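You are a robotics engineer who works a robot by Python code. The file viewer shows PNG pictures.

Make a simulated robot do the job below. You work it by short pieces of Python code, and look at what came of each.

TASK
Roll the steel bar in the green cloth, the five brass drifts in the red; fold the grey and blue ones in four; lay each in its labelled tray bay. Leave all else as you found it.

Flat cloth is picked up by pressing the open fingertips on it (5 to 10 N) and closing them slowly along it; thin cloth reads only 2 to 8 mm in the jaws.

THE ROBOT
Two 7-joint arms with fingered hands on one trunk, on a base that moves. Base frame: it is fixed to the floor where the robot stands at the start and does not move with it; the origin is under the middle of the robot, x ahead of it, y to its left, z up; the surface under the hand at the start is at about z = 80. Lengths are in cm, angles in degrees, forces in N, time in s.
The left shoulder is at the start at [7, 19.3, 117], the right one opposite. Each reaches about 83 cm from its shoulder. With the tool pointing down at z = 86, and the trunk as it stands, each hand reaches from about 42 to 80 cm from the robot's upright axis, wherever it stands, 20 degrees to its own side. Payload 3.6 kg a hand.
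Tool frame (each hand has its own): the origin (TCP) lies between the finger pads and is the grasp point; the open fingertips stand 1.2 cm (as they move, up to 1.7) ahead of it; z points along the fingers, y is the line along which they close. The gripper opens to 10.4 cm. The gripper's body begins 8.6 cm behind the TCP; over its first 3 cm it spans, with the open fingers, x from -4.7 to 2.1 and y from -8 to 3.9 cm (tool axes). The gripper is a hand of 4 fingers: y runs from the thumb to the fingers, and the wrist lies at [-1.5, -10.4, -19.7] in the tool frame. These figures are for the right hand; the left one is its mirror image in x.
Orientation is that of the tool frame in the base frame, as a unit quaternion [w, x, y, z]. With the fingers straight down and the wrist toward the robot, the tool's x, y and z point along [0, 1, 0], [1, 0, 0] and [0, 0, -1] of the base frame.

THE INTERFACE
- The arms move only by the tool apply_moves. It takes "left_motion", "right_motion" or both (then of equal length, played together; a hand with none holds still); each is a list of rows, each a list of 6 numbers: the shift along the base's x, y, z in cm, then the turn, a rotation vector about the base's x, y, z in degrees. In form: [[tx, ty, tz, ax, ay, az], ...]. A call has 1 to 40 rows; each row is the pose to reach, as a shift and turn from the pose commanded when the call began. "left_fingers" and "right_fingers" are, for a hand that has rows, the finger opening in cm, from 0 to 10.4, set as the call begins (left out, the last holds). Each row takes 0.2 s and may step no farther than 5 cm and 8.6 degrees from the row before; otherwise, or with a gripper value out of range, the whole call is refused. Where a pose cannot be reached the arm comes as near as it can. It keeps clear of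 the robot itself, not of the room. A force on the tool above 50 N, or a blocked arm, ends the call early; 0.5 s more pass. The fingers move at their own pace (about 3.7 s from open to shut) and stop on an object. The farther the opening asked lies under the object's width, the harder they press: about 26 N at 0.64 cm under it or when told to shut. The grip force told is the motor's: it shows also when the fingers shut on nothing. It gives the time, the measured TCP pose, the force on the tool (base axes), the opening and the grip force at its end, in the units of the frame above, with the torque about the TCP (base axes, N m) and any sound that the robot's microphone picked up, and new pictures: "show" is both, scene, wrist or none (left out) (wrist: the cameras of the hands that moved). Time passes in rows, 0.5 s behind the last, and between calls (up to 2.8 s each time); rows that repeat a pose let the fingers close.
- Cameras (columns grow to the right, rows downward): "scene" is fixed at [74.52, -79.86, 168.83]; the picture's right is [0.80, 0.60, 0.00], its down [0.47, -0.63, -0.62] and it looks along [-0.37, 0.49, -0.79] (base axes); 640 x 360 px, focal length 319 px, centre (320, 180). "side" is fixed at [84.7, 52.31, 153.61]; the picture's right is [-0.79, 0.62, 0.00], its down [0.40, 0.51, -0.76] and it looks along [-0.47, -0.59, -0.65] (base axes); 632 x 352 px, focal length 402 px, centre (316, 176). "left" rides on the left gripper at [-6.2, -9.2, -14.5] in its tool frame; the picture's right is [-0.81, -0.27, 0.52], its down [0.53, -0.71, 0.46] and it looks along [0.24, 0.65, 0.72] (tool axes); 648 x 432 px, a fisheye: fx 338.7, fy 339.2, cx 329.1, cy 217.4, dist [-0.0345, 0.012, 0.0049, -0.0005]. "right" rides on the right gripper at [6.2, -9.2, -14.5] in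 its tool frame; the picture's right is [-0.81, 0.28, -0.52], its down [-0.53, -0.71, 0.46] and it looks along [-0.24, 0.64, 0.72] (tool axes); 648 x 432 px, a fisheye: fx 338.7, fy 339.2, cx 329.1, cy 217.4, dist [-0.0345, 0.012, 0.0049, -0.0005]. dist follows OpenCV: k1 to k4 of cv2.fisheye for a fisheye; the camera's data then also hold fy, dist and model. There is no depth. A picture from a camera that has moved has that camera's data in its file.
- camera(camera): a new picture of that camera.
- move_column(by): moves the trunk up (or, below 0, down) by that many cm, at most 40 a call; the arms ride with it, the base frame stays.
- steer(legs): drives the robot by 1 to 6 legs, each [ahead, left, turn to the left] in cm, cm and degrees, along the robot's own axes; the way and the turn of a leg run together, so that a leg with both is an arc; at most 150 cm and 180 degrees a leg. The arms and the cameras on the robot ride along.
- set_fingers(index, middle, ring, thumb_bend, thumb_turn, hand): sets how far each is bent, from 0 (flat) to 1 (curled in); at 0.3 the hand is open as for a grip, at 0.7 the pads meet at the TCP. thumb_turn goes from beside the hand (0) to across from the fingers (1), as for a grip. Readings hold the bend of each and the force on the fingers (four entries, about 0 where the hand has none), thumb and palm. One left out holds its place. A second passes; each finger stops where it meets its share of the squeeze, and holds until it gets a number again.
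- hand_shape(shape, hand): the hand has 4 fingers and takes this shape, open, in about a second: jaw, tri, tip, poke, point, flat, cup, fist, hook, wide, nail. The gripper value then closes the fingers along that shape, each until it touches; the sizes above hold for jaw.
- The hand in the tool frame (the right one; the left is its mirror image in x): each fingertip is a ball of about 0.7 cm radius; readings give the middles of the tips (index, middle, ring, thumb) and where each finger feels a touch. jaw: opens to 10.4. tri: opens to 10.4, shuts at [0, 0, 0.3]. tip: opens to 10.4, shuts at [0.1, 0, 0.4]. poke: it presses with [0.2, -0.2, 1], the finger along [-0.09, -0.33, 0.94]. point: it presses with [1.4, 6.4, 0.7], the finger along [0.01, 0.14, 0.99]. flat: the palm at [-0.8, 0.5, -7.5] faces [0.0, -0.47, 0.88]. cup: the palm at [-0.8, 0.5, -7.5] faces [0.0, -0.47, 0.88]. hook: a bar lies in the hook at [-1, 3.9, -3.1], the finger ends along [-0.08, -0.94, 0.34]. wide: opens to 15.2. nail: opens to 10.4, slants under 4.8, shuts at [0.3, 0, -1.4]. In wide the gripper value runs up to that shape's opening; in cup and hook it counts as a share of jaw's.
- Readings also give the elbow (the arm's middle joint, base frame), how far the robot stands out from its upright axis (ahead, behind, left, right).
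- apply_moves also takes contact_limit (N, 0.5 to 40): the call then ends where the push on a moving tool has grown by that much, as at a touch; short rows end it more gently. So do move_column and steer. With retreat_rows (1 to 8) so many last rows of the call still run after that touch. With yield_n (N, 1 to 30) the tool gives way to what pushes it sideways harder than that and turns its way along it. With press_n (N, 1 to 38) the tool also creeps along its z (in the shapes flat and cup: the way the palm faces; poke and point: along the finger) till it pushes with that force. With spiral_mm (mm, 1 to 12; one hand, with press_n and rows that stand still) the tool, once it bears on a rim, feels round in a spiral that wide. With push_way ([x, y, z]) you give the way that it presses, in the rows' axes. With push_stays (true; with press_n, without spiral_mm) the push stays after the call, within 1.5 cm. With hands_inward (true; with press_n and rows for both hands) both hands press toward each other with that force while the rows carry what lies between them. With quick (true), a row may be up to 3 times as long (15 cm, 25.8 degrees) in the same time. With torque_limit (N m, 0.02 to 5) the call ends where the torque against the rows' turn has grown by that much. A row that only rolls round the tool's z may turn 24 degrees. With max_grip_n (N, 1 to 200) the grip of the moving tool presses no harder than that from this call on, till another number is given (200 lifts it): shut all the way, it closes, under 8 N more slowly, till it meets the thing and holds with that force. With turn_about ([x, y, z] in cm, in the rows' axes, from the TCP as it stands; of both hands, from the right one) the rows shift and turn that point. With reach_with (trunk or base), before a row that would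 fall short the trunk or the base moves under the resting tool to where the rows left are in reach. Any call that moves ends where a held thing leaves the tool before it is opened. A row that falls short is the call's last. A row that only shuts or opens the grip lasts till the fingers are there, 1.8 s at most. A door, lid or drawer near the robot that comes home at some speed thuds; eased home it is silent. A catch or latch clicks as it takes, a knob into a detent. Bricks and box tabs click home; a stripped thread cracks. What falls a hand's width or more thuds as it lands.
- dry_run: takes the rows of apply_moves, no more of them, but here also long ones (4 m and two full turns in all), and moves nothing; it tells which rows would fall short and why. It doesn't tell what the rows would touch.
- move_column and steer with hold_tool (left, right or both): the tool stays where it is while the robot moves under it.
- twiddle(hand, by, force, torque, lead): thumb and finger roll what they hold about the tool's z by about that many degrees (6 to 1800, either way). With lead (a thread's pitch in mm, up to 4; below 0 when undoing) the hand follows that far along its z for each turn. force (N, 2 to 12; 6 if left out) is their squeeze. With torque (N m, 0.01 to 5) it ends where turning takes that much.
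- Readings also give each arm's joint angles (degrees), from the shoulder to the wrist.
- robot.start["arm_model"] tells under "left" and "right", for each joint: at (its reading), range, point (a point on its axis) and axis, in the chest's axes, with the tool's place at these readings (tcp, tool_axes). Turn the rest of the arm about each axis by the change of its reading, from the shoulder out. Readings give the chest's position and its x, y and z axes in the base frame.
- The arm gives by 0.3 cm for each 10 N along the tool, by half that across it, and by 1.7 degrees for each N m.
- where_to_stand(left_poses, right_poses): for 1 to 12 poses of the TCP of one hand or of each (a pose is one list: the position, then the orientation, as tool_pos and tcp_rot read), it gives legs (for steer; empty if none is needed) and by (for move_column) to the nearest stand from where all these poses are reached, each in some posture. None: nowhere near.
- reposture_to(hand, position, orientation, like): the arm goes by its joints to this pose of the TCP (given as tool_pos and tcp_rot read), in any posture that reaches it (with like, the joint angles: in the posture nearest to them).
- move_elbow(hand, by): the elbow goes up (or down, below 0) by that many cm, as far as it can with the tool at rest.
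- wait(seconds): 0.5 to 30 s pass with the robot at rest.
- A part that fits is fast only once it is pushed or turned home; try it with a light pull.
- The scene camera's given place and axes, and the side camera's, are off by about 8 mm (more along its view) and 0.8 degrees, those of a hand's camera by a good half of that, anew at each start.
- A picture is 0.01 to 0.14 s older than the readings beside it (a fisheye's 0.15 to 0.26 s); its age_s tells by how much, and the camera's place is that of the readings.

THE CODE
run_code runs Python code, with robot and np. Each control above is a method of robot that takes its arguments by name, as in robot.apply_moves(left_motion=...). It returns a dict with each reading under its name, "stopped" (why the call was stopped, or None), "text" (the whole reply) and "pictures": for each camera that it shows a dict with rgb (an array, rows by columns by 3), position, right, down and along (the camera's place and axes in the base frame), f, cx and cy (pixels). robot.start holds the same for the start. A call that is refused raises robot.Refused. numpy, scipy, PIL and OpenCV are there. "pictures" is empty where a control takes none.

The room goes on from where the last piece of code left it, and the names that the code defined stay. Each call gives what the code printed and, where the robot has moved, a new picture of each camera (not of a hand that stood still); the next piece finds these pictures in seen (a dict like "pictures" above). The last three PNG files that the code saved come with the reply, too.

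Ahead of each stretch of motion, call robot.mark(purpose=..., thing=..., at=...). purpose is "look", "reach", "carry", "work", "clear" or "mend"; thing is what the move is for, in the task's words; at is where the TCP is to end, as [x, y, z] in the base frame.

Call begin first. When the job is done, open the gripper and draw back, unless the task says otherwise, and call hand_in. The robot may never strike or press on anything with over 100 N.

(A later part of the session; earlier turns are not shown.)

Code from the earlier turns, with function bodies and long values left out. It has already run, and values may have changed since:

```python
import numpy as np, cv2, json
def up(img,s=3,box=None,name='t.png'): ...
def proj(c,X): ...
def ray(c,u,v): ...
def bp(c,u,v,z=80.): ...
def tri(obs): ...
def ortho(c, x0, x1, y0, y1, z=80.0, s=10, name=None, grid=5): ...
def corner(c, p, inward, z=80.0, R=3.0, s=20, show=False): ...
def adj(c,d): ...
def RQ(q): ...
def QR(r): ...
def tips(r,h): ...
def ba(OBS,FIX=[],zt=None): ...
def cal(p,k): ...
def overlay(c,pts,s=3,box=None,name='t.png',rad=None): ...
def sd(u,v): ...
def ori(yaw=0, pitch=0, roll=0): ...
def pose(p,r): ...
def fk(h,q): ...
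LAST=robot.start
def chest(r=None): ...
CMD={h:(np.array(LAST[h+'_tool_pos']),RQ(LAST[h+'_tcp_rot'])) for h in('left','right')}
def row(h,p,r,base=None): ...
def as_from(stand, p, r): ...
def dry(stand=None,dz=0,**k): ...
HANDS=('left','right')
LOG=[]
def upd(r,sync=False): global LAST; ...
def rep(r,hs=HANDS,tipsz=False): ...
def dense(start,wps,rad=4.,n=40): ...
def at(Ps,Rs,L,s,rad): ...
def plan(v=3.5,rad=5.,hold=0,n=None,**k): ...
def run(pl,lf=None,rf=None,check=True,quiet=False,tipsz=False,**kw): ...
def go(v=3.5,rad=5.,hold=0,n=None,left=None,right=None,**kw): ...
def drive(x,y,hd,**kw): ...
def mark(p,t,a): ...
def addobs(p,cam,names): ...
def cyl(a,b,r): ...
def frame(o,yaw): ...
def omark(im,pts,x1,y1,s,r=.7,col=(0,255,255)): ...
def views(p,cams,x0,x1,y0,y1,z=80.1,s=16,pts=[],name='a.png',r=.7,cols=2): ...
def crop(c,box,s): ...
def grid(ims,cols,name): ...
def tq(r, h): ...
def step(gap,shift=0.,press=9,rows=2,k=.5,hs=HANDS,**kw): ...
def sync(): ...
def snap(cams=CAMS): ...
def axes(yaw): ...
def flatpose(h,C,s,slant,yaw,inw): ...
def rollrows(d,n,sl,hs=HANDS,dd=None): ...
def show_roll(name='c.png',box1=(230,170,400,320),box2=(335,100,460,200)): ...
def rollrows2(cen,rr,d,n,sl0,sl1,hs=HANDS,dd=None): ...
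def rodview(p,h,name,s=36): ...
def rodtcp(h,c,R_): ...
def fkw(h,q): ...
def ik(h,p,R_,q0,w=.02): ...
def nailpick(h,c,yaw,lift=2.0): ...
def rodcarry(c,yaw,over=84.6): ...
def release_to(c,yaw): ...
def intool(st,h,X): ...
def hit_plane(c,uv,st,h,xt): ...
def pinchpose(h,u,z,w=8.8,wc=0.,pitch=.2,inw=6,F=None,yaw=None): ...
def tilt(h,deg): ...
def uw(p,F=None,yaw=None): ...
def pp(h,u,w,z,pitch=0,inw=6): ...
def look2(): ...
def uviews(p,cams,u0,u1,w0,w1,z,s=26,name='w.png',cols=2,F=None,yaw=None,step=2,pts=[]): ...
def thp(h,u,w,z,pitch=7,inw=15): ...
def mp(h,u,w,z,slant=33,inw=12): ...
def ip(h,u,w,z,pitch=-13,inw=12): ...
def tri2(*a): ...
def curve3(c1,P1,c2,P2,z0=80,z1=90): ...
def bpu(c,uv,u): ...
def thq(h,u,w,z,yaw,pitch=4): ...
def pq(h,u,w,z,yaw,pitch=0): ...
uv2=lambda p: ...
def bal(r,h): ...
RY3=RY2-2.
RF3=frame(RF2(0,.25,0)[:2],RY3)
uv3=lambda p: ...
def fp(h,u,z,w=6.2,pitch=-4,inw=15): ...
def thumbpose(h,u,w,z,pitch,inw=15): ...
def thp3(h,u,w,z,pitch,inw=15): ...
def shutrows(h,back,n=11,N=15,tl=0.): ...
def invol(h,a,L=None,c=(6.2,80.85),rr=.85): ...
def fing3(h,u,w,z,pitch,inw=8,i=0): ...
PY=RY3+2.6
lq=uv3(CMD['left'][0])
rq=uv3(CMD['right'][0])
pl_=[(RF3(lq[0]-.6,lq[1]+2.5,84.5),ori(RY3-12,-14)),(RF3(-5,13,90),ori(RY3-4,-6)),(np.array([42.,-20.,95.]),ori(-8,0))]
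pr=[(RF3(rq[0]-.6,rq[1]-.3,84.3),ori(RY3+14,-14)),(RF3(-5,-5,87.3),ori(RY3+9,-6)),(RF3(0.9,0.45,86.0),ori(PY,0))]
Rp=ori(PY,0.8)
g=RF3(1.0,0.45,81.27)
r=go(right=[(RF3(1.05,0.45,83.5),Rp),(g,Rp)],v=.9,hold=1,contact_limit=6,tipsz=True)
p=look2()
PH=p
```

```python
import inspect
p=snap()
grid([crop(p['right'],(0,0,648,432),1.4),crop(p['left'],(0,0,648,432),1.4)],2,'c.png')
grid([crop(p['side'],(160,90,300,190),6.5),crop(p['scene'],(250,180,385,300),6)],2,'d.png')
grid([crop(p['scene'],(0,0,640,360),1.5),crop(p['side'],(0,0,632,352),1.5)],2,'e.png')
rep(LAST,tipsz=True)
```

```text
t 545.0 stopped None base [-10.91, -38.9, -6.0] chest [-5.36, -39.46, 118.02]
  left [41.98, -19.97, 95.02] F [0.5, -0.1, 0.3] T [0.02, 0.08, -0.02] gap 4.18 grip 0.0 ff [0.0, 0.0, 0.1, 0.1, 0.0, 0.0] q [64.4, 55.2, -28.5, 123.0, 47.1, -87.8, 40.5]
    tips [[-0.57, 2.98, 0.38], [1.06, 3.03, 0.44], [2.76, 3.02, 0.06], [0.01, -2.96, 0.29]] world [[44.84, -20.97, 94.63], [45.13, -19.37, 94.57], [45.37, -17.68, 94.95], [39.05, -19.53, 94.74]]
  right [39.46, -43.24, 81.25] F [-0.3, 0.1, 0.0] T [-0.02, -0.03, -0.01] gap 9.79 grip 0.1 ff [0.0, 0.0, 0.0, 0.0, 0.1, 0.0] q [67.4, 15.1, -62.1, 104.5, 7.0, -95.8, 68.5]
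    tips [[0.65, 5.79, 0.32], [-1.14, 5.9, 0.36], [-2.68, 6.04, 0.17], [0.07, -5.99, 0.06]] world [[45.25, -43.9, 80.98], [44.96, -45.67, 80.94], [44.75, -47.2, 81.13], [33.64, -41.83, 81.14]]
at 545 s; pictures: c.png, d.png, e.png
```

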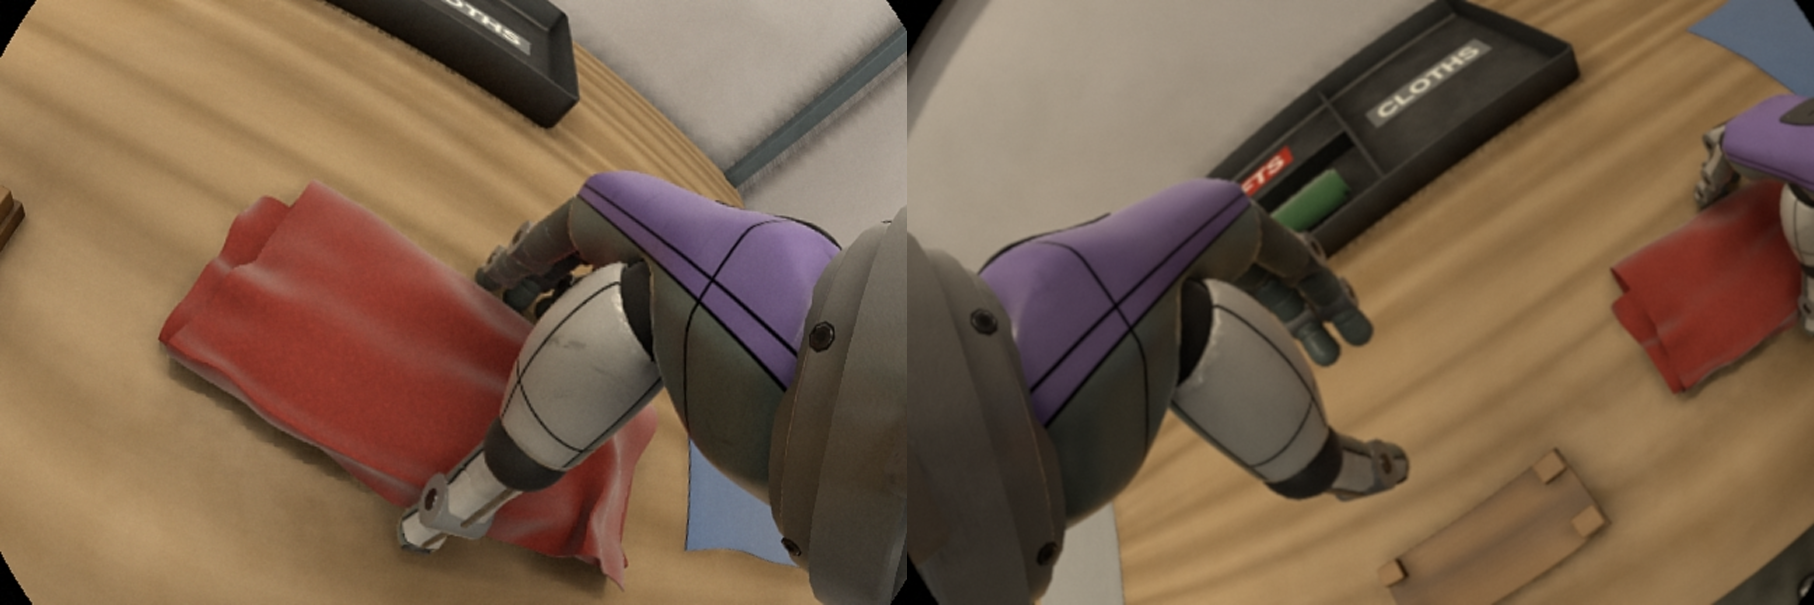

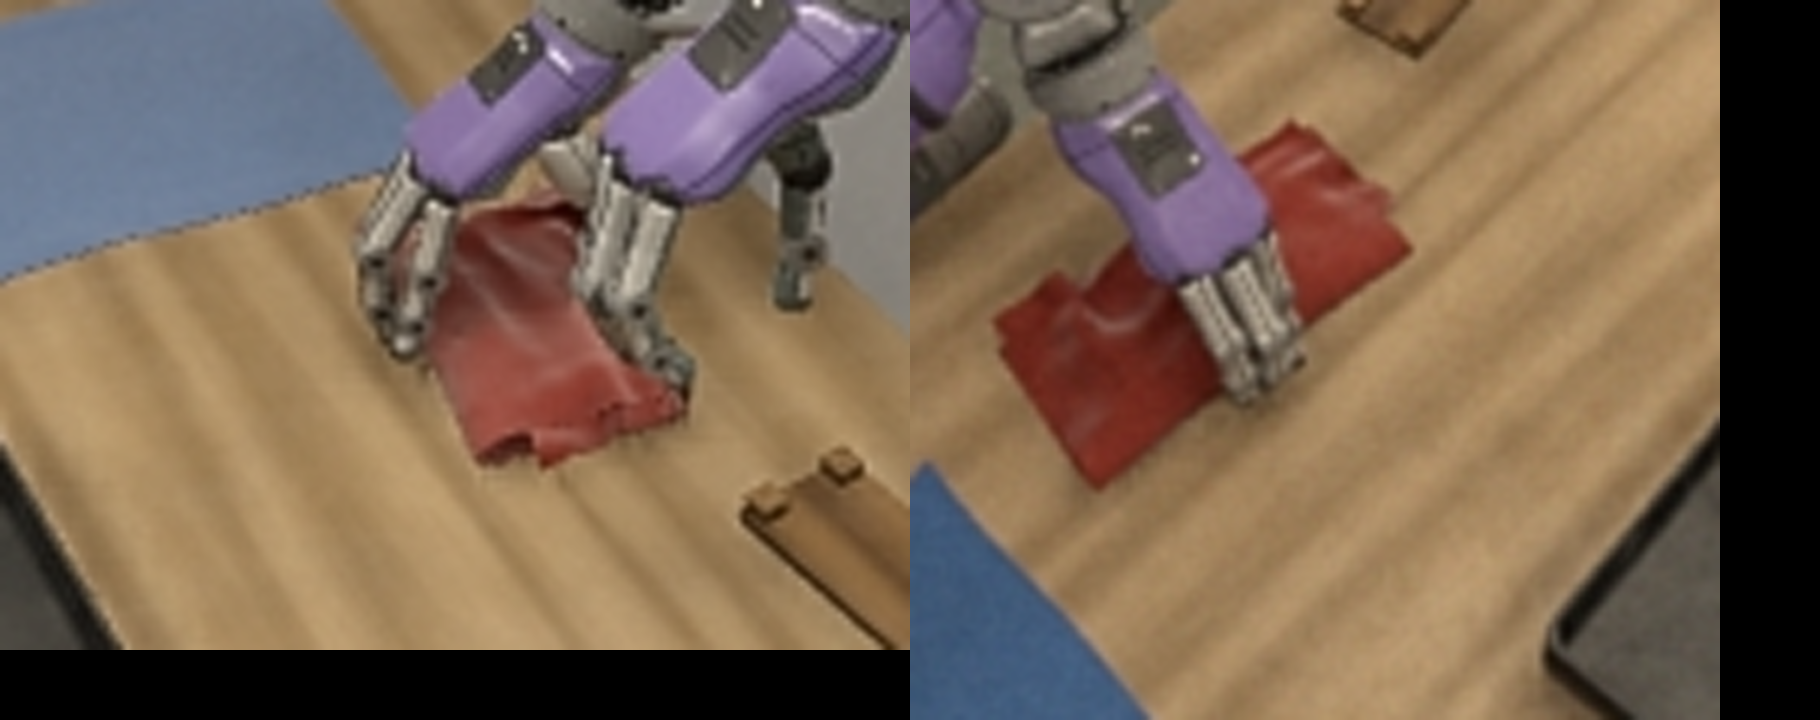

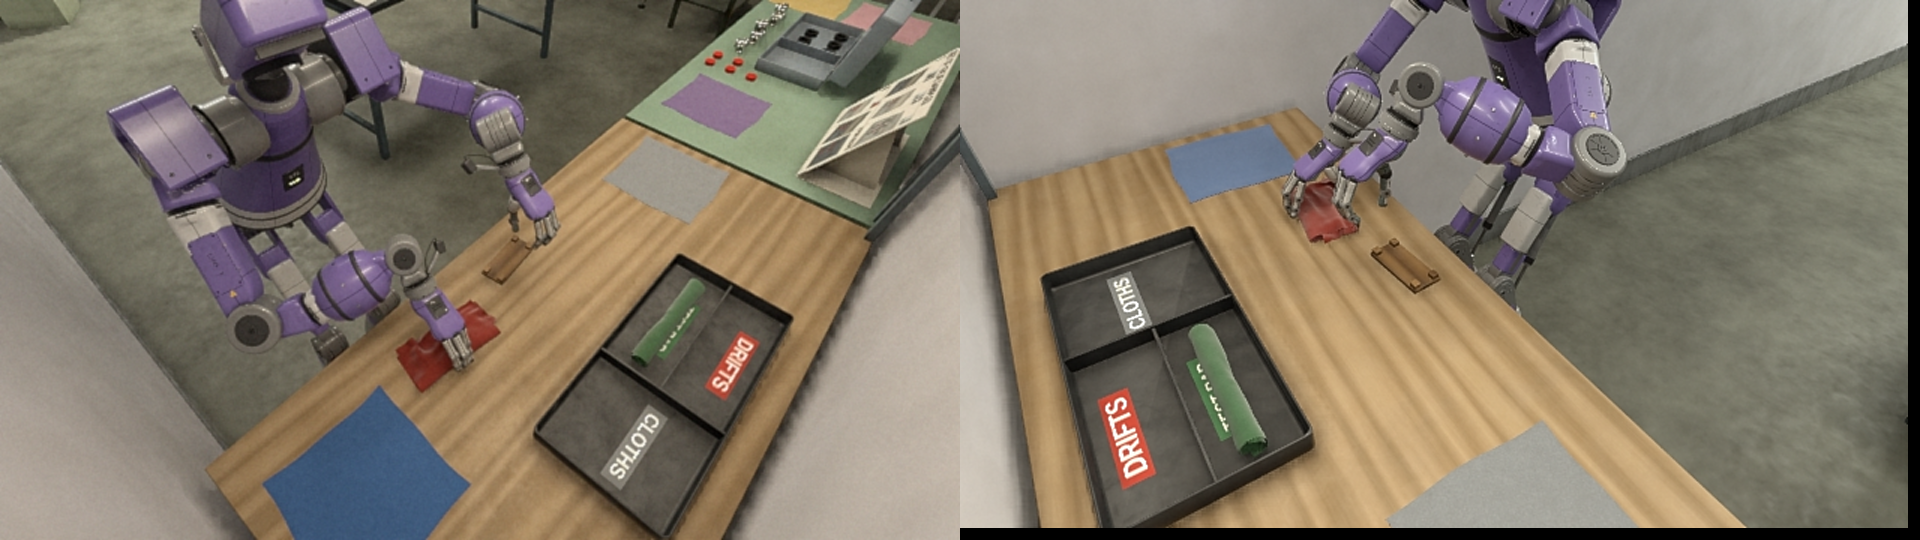

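```python
mark('reach','red cloth roll with the five brass drifts',RF3(0.5,0.45,81.27))
R0=ori(PY,0.8)
U_,W_=axes(PY)
p0=CMD['right'][0].copy()
p1=p0-0.45*np.array(U_)+[0,0,0.03]
pl={'right':[(p0+(p1-p0)*min(1,(i+1)/3),R0) for i in range(7)]}
r=run(pl,rf=0,max_grip_n=24,tipsz=True)
print(r['text'][-900:])
p=look2()
```

```text
t 546.8 stopped None base [-10.91, -38.9, -6.0] chest [-5.34, -39.47, 118.02]
  right [39.08, -43.1, 81.41] F [2.4, -0.4, 2.8] T [-0.1, -0.17, 0.03] gap 7.49 grip 5.4 ff [0.0, 0.4, 0.0, 0.1, 0.0, 0.1] q [67.1, 15.2, -62.3, 105.6, 6.5, -96.4, 68.7]
    tips [[0.57, 4.64, 0.44], [-1.12, 4.61, 0.39], [-2.73, 4.47, 0.03], [0.0, -4.71, 0.3]] world [[43.74, -43.57, 81.04], [43.33, -45.22, 81.08], [42.83, -46.75, 81.44], [34.49, -42.06, 81.04]]
 -43.1, 81.41]
right_tcp_rot: [0.005, 0.782, 0.624, 0.005]
right_contact_force: [2.4, -0.4, 2.8]
right_mean force: [2.21, -0.48, 1.8]
right_torque: [-0.1, -0.17, 0.03]
right_finger_gap: 7.49
right_finger_force: 5.4
right_shape: jaw
right_bend: [0.4, 0.41, 0.42, 0.42, 0.99]
right_finger forces: [0.0, 0.4, 0.0, 0.1, 0.0, 0.1]
right_fingertips: [[0.57, 4.64, 0.44], [-1.12, 4.61, 0.39], [-2.73, 4.47, 0.03], [0.0, -4.71, 0.3]]
right_touch: [-, [-1.12, 4.0, 0.7], -, -]
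right_joint angles: [67.1, 15.2, -62.3, 105.6, 6.5, -96.4, 68.7]
right_elbow: [14.2, -66.6, 94.1]
right joints allow a turn about the tool's z of: [30.0, -230.0]
trunk travel left (down, up): [-40.4, 13.2]
robot x, y, heading: [-10.91, -38.9, -6.0]
stands out: [57.0, 26.0, 52.0, 31.0]
chest position: [-5.34, -39.47, 118.02]
chest axes: [[0.8788, -0.0908, -0.4684], [0.1028, 0.9947, 0.0], [0.4659, -0.0482, 0.8835]]
stops so far: 2
at 547 s; pictures: scene, right, side, c.png, d.png
```

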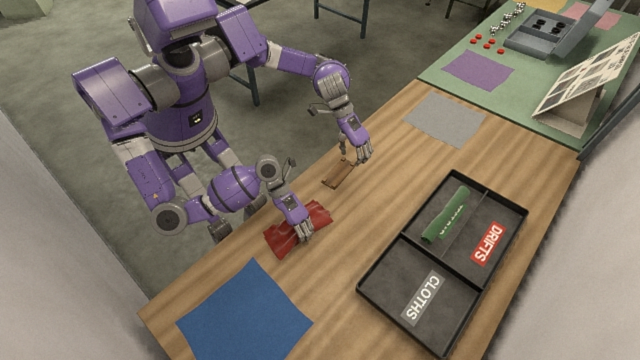

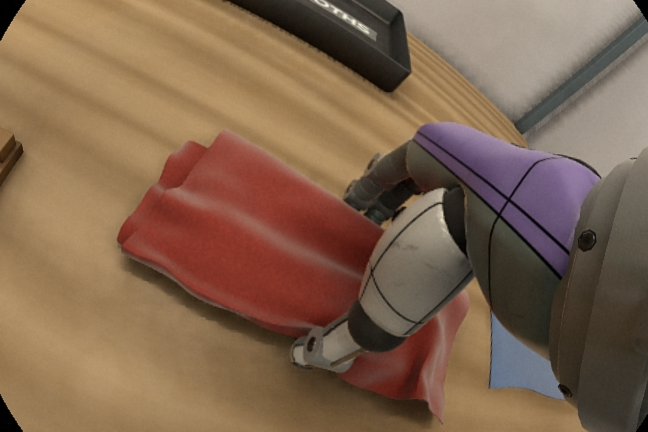

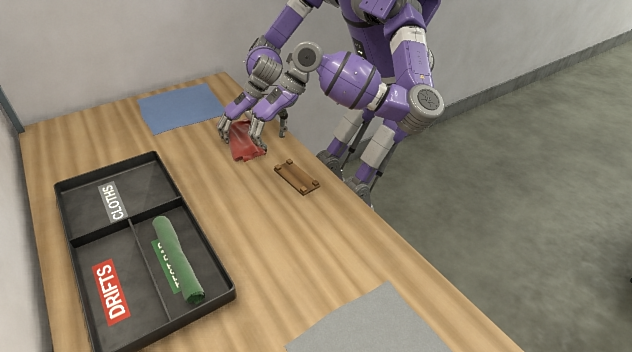

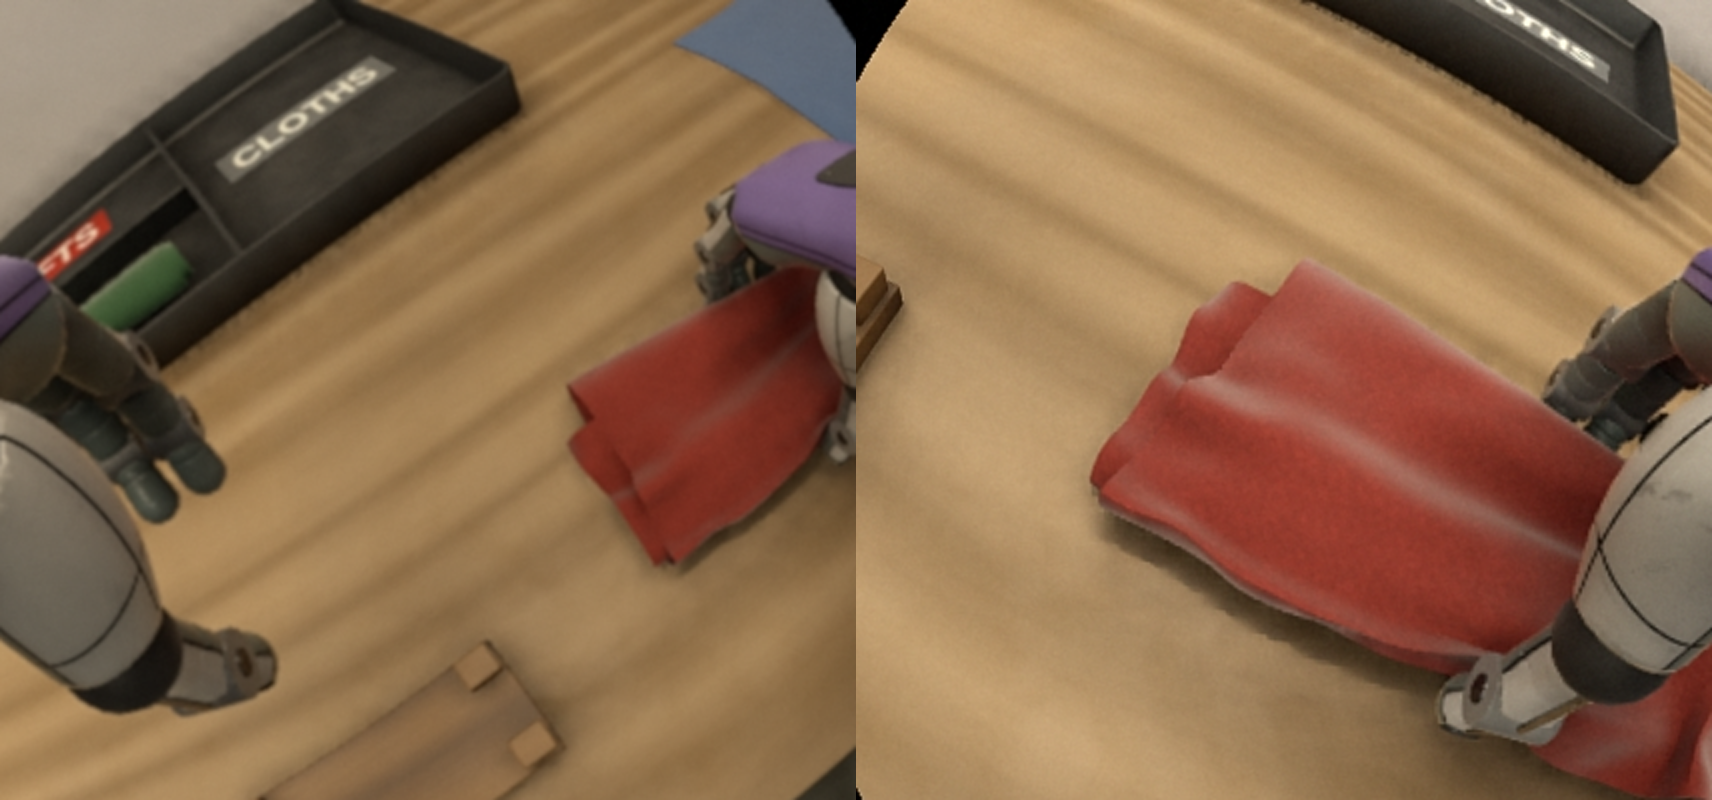

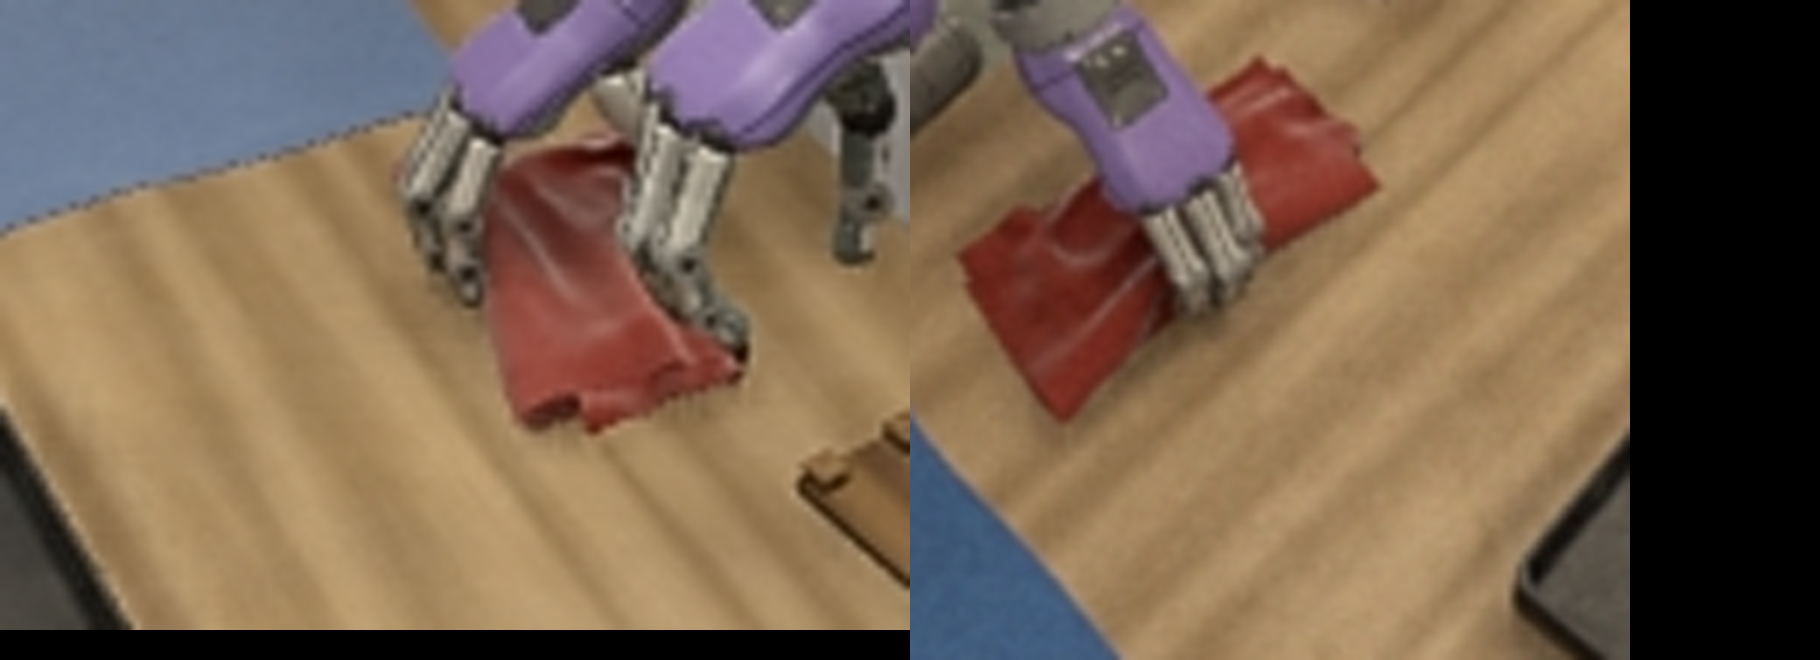

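```python
r=robot.wait(seconds=0.8);upd(r);rep(r,['right'],True)
print(r['right_touch'],r['right_bend'],r.get('right_mean force'))
p=look2()
```

```text
t 548.0 stopped None base [-10.91, -38.9, -6.0] chest [-5.37, -39.46, 118.02]
  right [39.04, -43.12, 81.5] F [1.3, 0.3, 3.9] T [-0.1, -0.14, 0.01] gap 7.16 grip 4.9 ff [0.3, 0.2, 0.0, 0.1, 0.1, 0.1] q [67.0, 15.2, -62.4, 105.8, 6.0, -96.6, 69.1]
    tips [[0.58, 4.44, 0.29], [-1.12, 4.54, 0.29], [-2.68, 4.24, 0.0], [-0.02, -4.5, 0.34]] world [[43.5, -43.56, 81.3], [43.21, -45.24, 81.31], [42.56, -46.69, 81.59], [34.66, -42.12, 81.06]]
Traceback (most recent call last):
  File "code184", line 2, in <module>
    print(r['right_touch'],r['right_bend'],r.get('right_mean force'))
          ~^^^^^^^^^^^^^^^
KeyError: 'right_touch'
at 548 s; pictures: scene, side
```

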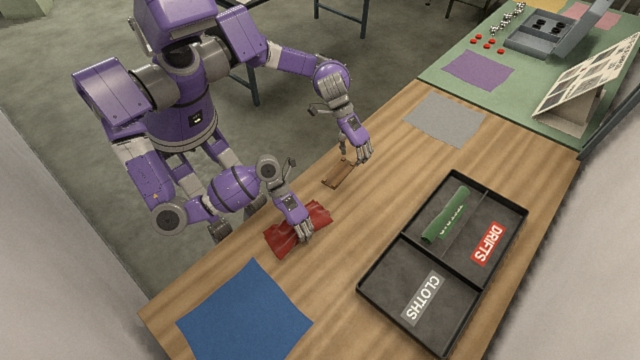

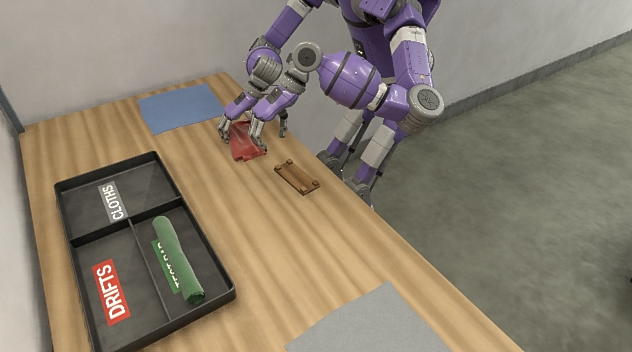

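```python
print(r['text'])
p=look2()
for L in LOG:
    if L.get('right_finger_force',0)>15 or L.get('left_finger_force',0)>15:
        print(L['time'],[ (h,L[h+'_finger_gap'],L[h+'_finger_force'],L[h+'_contact_force'],L[h+'_tool_pos']) for h in HANDS if L[h+'_finger_force']>15])
```

```text
time: 548.0
left_tool_pos: [41.98, -19.97, 95.03]
left_tcp_rot: [-0.001, 0.757, 0.653, -0.001]
left_contact_force: [0.6, -0.1, 0.3]
left_mean force: [0.51, -0.05, 0.21]
left_torque: [0.02, 0.1, -0.02]
left_finger_gap: 4.18
left_finger_force: 0.2
left_shape: jaw
left_bend: [0.53, 0.53, 0.53, 0.54, 1.0]
left_finger forces: [0.0, 0.0, 0.0, 0.1, 0.1, 0.1]
left_fingertips: [[-0.57, 2.98, 0.38], [1.06, 3.03, 0.44], [2.76, 3.02, 0.06], [0.01, -2.96, 0.29]]
left_joint angles: [64.4, 55.2, -28.5, 123.0, 47.1, -87.8, 40.5]
left_elbow: [14.2, 2.8, 103.4]
right_tool_pos: [39.04, -43.12, 81.5]
right_tcp_rot: [0.008, 0.783, 0.622, 0.007]
right_contact_force: [1.3, 0.3, 3.9]
right_mean force: [0.96, 0.28, 3.97]
right_torque: [-0.1, -0.14, 0.01]
right_finger_gap: 7.16
right_finger_force: 4.9
right_shape: jaw
right_bend: [0.41, 0.41, 0.43, 0.43, 0.99]
right_finger forces: [0.3, 0.2, 0.0, 0.1, 0.1, 0.1]
right_fingertips: [[0.58, 4.44, 0.29], [-1.12, 4.54, 0.29], [-2.68, 4.24, 0.0], [-0.02, -4.5, 0.34]]
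right_joint angles: [67.0, 15.2, -62.4, 105.8, 6.0, -96.6, 69.1]
right_elbow: [14.2, -66.6, 94.0]
trunk travel left (down, up): [-40.4, 13.2]
robot x, y, heading: [-10.91, -38.9, -6.0]
stands out: [57.0, 26.0, 52.0, 31.0]
chest position: [-5.37, -39.46, 118.02]
chest axes: [[0.8789, -0.0908, -0.4683], [0.1028, 0.9947, 0.0], [0.4658, -0.0481, 0.8836]]
stops so far: 2
7.8 [('right', 1.4, 26.3, [0.0, -0.6, 1.2], [36.48, -17.04, 82.72])]
13.4 [('right', 2.45, 25.8, [-2.0, -0.9, 0.2], [36.49, -17.2, 81.92])]
14.9 [('right', 2.34, 25.6, [0.2, 0.0, -7.3], [36.62, -17.15, 84.91])]
17.8 [('right', 2.34, 26.1, [0.0, 0.0, -7.1], [43.94, 5.86, 82.23])]
19.6 [('right', 1.91, 26.2, [-0.1, -0.3, -3.0], [43.79, 5.77, 81.27])]
31.1 [('left', 0.0, 25.6, [-0.5, -1.9, 7.9], [38.12, 15.18, 81.17]), ('right', 0.0, 26.3, [2.0, 0.2, 5.5], [36.46, -2.56, 81.2])]
33.1 [('left', 0.0, 25.6, [0.0, 0.1, 0.2], [38.07, 15.34, 81.4]), ('right', 0.0, 26.6, [-0.3, 0.1, 0.2], [36.34, -2.62, 81.53])]
49.9 [('left', 0.22, 26.0, [1.0, 0.2, 8.0], [38.24, 15.3, 81.19]), ('right', 0.0, 26.2, [1.5, 1.1, 7.3], [36.44, -2.53, 80.81])]
52.6 [('left', 0.11, 25.5, [0.0, 1.7, 8.5], [38.23, 15.35, 81.2])]
54.1 [('left', 0.11, 25.7, [-0.2, 1.6, 8.6], [38.23, 15.35, 81.2])]
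55.8 [('left', 0.07, 25.5, [-0.1, 1.7, 8.2], [38.22, 15.34, 81.21])]
58.2 [('left', 0.07, 25.4, [0.0, 1.5, 8.6], [38.23, 15.35, 81.2])]
139.4 [('right', 1.08, 23.8, [-0.2, -1.1, 2.4], [57.71, 2.94, 81.34])]
141.5 [('right', 0.5, 23.8, [-0.4, 0.1, -7.7], [57.8, 3.02, 84.25])]
145.4 [('right', 0.5, 24.4, [-0.4, -0.1, -7.7], [56.84, -0.95, 89.59])]
148.1 [('right', 0.5, 24.0, [-0.4, 0.2, -7.5], [76.83, -11.02, 89.57])]
151.3 [('right', 0.5, 23.8, [-0.3, 0.1, -7.4], [74.89, -11.31, 82.47])]
152.9 [('right', 0.5, 24.0, [-0.2, 0.4, -5.0], [74.79, -11.16, 81.93])]
153.8 [('right', 0.5, 23.6, [0.3, 0.6, -2.0], [74.77, -11.22, 81.88])]
at 548 s; pictures: c.png, d.png
```

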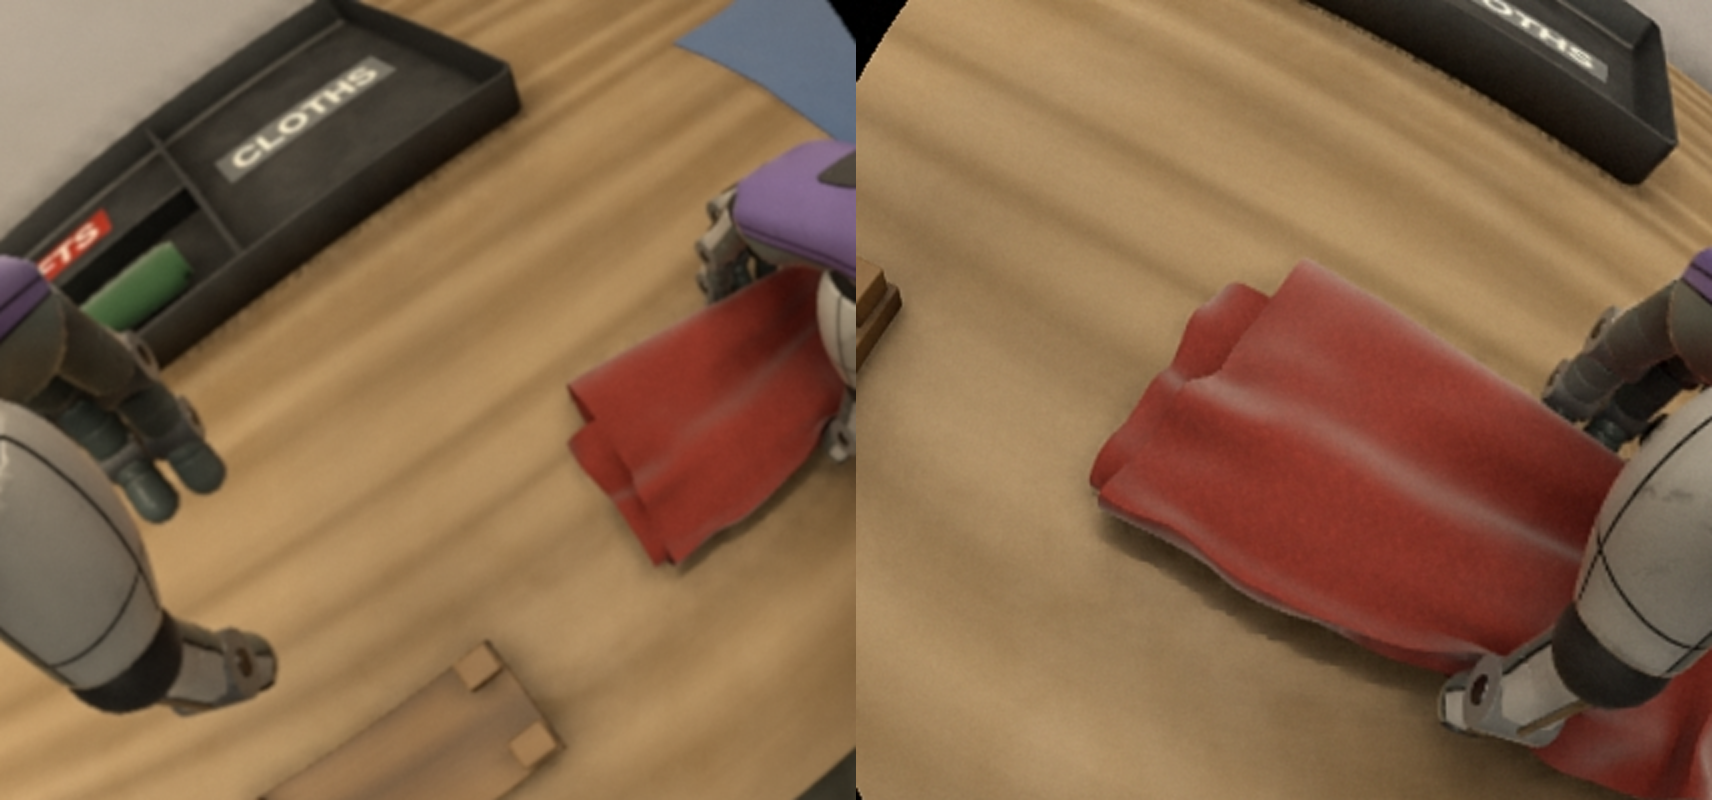

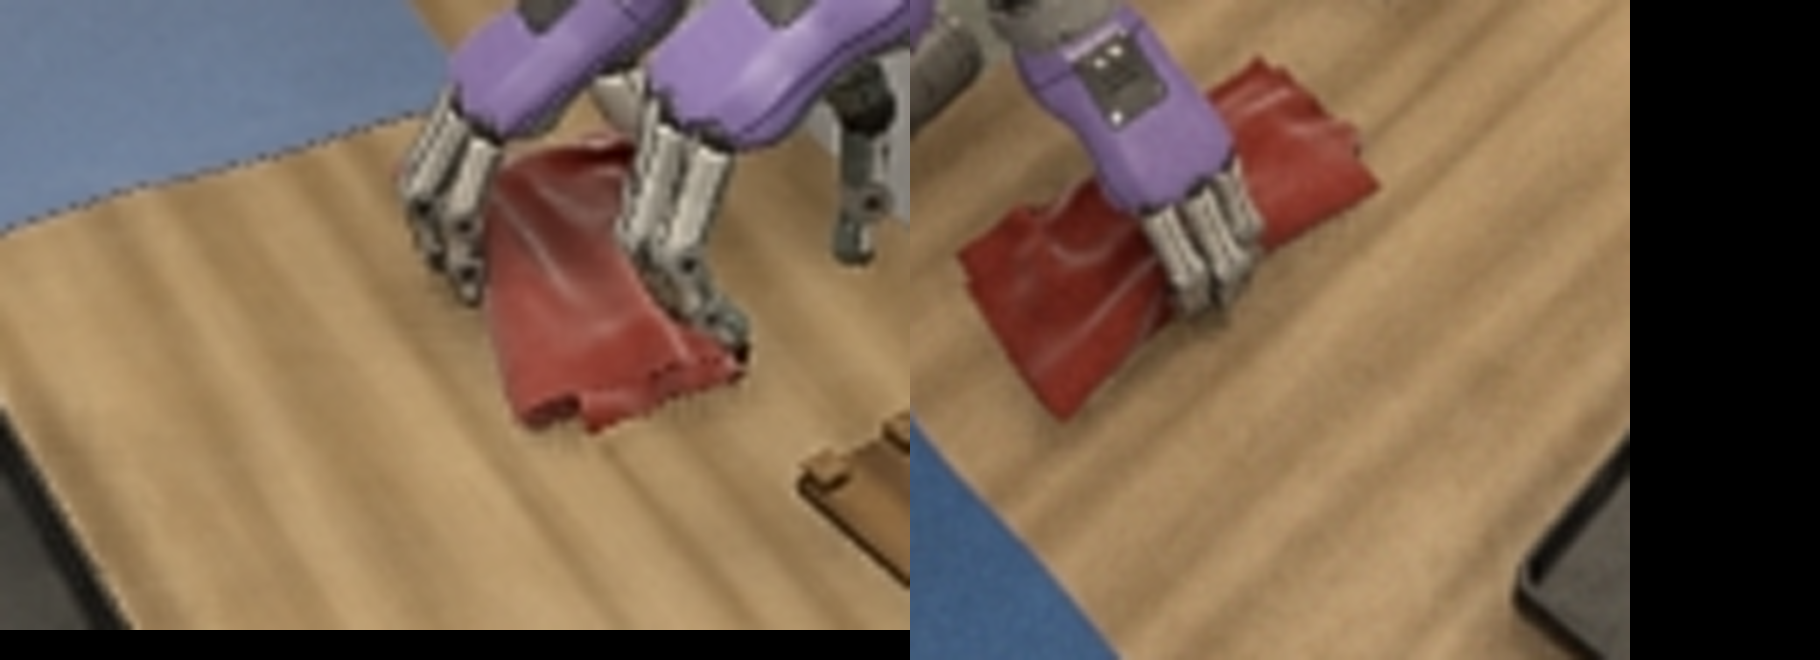

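```python
for L in LOG:
    if 154<L['time']<330:
        s=[ (h[0],L[h+'_shape'],L[h+'_finger_gap'],L[h+'_finger_force'],L[h+'_contact_force'][2],round(L[h+'_tool_pos'][2],2),L[h+'_finger forces'][:5]) for h in HANDS if L[h+'_finger_force']>1.5]
        if s: print(L['time'],s)
```

```text
157.0 [('l', 'nail', 0.9, 7.6, -1.9, 90.01, [5.9, 0.0, 0.1, 0.0, 5.7])]
161.4 [('l', 'nail', 0.94, 7.9, -1.8, 90.02, [6.3, 0.0, 0.0, 0.0, 6.2])]
162.3 [('l', 'nail', 0.94, 8.5, -1.9, 90.02, [6.4, 0.0, 0.1, 0.0, 6.2])]
166.7 [('l', 'nail', 0.94, 7.5, -2.0, 90.01, [6.5, 0.0, 0.0, 0.0, 6.5])]
168.0 [('l', 'nail', 0.94, 8.6, -2.1, 90.02, [6.4, 0.1, 0.1, 0.0, 6.5])]
169.0 [('l', 'nail', 0.94, 8.4, -2.1, 90.03, [6.3, 0.0, 0.0, 0.0, 6.3])]
171.3 [('l', 'nail', 0.94, 8.1, -2.0, 90.02, [6.2, 0.0, 0.0, 0.0, 6.4]), ('r', 'nail', 1.26, 8.4, 3.3, 79.36, [6.8, 0.0, 0.0, 0.0, 6.3])]
172.8 [('l', 'nail', 0.94, 8.0, -2.2, 90.02, [6.3, 0.1, 0.0, 0.0, 6.3]), ('r', 'nail', 0.9, 8.0, -2.2, 82.43, [5.9, 0.0, 0.0, 0.0, 6.0])]
176.9 [('l', 'nail', 0.94, 7.7, -2.0, 88.01, [6.3, 0.0, 0.0, 0.1, 6.2]), ('r', 'nail', 0.86, 7.6, -2.2, 86.05, [7.8, 0.0, 0.0, 0.1, 7.4])]
180.8 [('l', 'nail', 0.97, 7.6, -2.0, 88.06, [5.8, 0.0, 0.0, 0.0, 5.8]), ('r', 'nail', 0.86, 8.0, -2.0, 86.08, [7.8, 0.1, 0.1, 0.0, 7.4])]
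182.2 [('l', 'nail', 0.97, 7.9, -1.9, 88.03, [5.9, 0.0, 0.0, 0.0, 5.8]), ('r', 'nail', 0.86, 7.9, -1.7, 80.65, [8.3, 0.1, 0.0, 0.0, 7.9])]
183.6 [('l', 'nail', 0.97, 8.0, -1.9, 88.02, [5.9, 0.0, 0.0, 0.0, 5.8]), ('r', 'nail', 0.94, 8.3, -1.3, 79.83, [9.8, 0.0, 0.1, 0.0, 9.7])]
185.1 [('l', 'nail', 0.94, 7.8, -2.0, 88.02, [6.5, 0.0, 0.0, 0.0, 6.4])]
186.7 [('l', 'nail', 0.94, 8.4, -2.0, 88.01, [6.5, 0.0, 0.0, 0.0, 6.4])]
190.6 [('l', 'nail', 0.94, 7.9, -2.1, 88.99, [6.2, 0.0, 0.0, 0.0, 6.5])]
193.2 [('l', 'nail', 0.9, 8.0, -2.1, 84.06, [6.3, 0.0, 0.0, 0.1, 6.5])]
194.0 [('l', 'nail', 0.9, 8.2, -1.9, 83.97, [6.2, 0.0, 0.0, 0.0, 6.4])]
195.7 [('l', 'nail', 0.9, 8.0, -2.1, 84.02, [6.3, 0.0, 0.0, 0.0, 6.5])]
197.4 [('l', 'nail', 0.9, 8.0, -2.0, 84.02, [5.5, 0.0, 0.1, 0.1, 5.8])]
199.3 [('l', 'nail', 0.9, 7.8, -1.6, 80.78, [5.9, 0.1, 0.1, 0.0, 5.9])]
208.0 [('l', 'nail', 1.26, 7.9, 3.0, 79.22, [8.8, 0.0, 0.0, 0.0, 8.8])]
209.0 [('l', 'nail', 0.9, 8.2, -2.0, 81.13, [6.3, 0.1, 0.0, 0.0, 6.5])]
212.1 [('l', 'nail', 0.86, 7.6, -1.9, 80.84, [6.4, 0.0, 0.0, 0.0, 6.5])]
220.8 [('l', 'nail', 1.15, 8.3, 2.7, 79.27, [9.5, 0.0, 0.1, 0.0, 8.7])]
221.8 [('l', 'nail', 0.86, 8.2, -2.0, 81.15, [6.2, 0.1, 0.1, 0.0, 6.5])]
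224.8 [('l', 'nail', 0.86, 7.5, -1.0, 80.95, [6.6, 0.1, 0.0, 0.0, 7.0])]
240.0 [('l', 'jaw', 1.51, 5.7, 1.3, 81.36, [1.2, 1.0, 0.4, 0.0, 2.8])]
246.7 [('l', 'jaw', 1.62, 5.0, 2.5, 81.26, [2.6, 0.8, 1.2, 0.0, 4.3])]
257.0 [('l', 'nail', 1.19, 7.7, 3.1, 79.24, [10.3, 0.0, 0.0, 0.1, 8.5])]
258.0 [('l', 'nail', 0.9, 8.2, -2.0, 81.13, [6.5, 0.0, 0.0, 0.0, 6.7])]
261.1 [('l', 'nail', 0.9, 8.0, -2.1, 81.21, [6.6, 0.0, 0.0, 0.1, 6.6])]
262.3 [('l', 'nail', 0.9, 7.7, -1.9, 80.98, [6.9, 0.1, 0.1, 0.0, 6.8])]
276.9 [('l', 'jaw', 0.76, 13.8, 7.0, 81.18, [0.0, 0.0, 0.1, 0.0, 0.0]), ('r', 'jaw', 0.79, 13.9, 6.9, 81.18, [1.0, 0.0, 0.1, 0.0, 0.0])]
278.5 [('l', 'jaw', 0.0, 12.3, 0.0, 82.67, [0.0, 0.0, 0.0, 0.1, 0.1])]
280.6 [('l', 'jaw', 0.0, 12.0, -0.1, 82.68, [0.0, 0.0, 0.1, 0.1, 0.0])]
281.9 [('l', 'jaw', 0.0, 12.4, -0.1, 82.68, [0.0, 0.1, 0.1, 0.0, 0.0])]
284.6 [('l', 'jaw', 0.0, 12.0, -0.2, 82.7, [0.0, 0.0, 0.0, 0.1, 0.0]), ('r', 'jaw', 0.32, 5.4, 7.0, 81.31, [0.0, 0.0, 0.0, 0.0, 1.8])]
285.9 [('l', 'jaw', 0.0, 11.4, -0.2, 82.68, [0.0, 0.0, 0.0, 0.0, 0.0]), ('r', 'jaw', 0.29, 12.1, 4.1, 81.22, [0.1, 0.1, 0.0, 0.0, 0.1])]
287.3 [('l', 'jaw', 0.0, 11.7, -0.1, 82.68, [0.0, 0.0, 0.0, 0.1, 0.0]), ('r', 'jaw', 0.25, 11.8, -0.1, 82.58, [0.0, 0.0, 0.0, 0.0, 0.1])]
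290.4 [('l', 'jaw', 0.0, 12.4, -0.5, 87.87, [0.0, 0.0, 0.0, 0.0, 0.0]), ('r', 'jaw', 0.25, 11.4, -0.8, 87.44, [0.1, 0.0, 0.1, 0.0, 0.0])]
292.3 [('l', 'jaw', 0.0, 12.0, -0.1, 88.15, [0.0, 0.0, 0.0, 0.1, 0.0]), ('r', 'jaw', 0.25, 12.0, -0.6, 87.92, [0.0, 0.0, 0.0, 0.0, 0.0])]
294.6 [('l', 'jaw', 0.0, 12.1, 3.1, 81.86, [0.1, 0.0, 0.1, 0.0, 0.1]), ('r', 'jaw', 0.29, 12.1, 1.6, 81.79, [0.0, 0.0, 0.0, 0.1, 0.0])]
at 548 s; pictures: none, as the robot has not moved
```

```python
mark('mend','red cloth roll with the five brass drifts',[39.05,-43.12,81.05])
R1=ori(PY,0.1,6)
r=go(right=[(np.array([39.05,-43.12,81.3]),R1)],n=4,rf=9.2,tipsz=True)
r=robot.apply_moves(right_motion=[[0]*6]*5,press_n=9,push_way=[0,0,-1]);upd(r);rep(r,['right'],True);print(bal(r,'right'))
p=look2()
```

```text
t 550.2 stopped None base [-10.91, -38.9, -6.0] chest [-5.36, -39.46, 118.02]
  right [39.02, -43.08, 81.35] F [0.2, 0.2, 0.5] T [-0.07, -0.02, -0.03] gap 9.32 grip 0.1 ff [0.0, 0.5, 0.1, 0.1, 0.0, 0.1] q [64.6, 17.5, -59.3, 107.8, 8.4, -91.8, 70.0]
    tips [[0.56, 5.29, 0.38], [-1.05, 5.27, 0.42], [-2.75, 5.28, -0.06], [0.01, -5.38, 0.23]] world [[44.31, -43.69, 81.03], [43.93, -45.24, 80.82], [43.55, -46.94, 81.13], [33.79, -41.84, 81.12]]
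t 551.7 stopped None base [-10.91, -38.9, -6.0] chest [-5.46, -39.46, 118.02]
  right [39.12, -43.1, 81.28] F [-1.8, -0.3, 9.5] T [-0.29, -0.47, -0.08] gap 9.32 grip 0.1 ff [0.0, 9.4, 0.1, 0.1, 0.0, 0.0] q [64.2, 17.6, -59.6, 107.8, 7.0, -91.2, 70.5]
    tips [[0.56, 5.29, 0.38], [-1.04, 5.23, 0.46], [-2.75, 5.28, -0.06], [0.01, -5.38, 0.23]] world [[44.41, -43.72, 81.06], [44.0, -45.25, 80.81], [43.64, -46.97, 81.15], [33.89, -41.84, 80.95]]
(np.float64(0.1), np.float64(9.4))
at 552 s; pictures: scene, right, side, c.png, d.png
```

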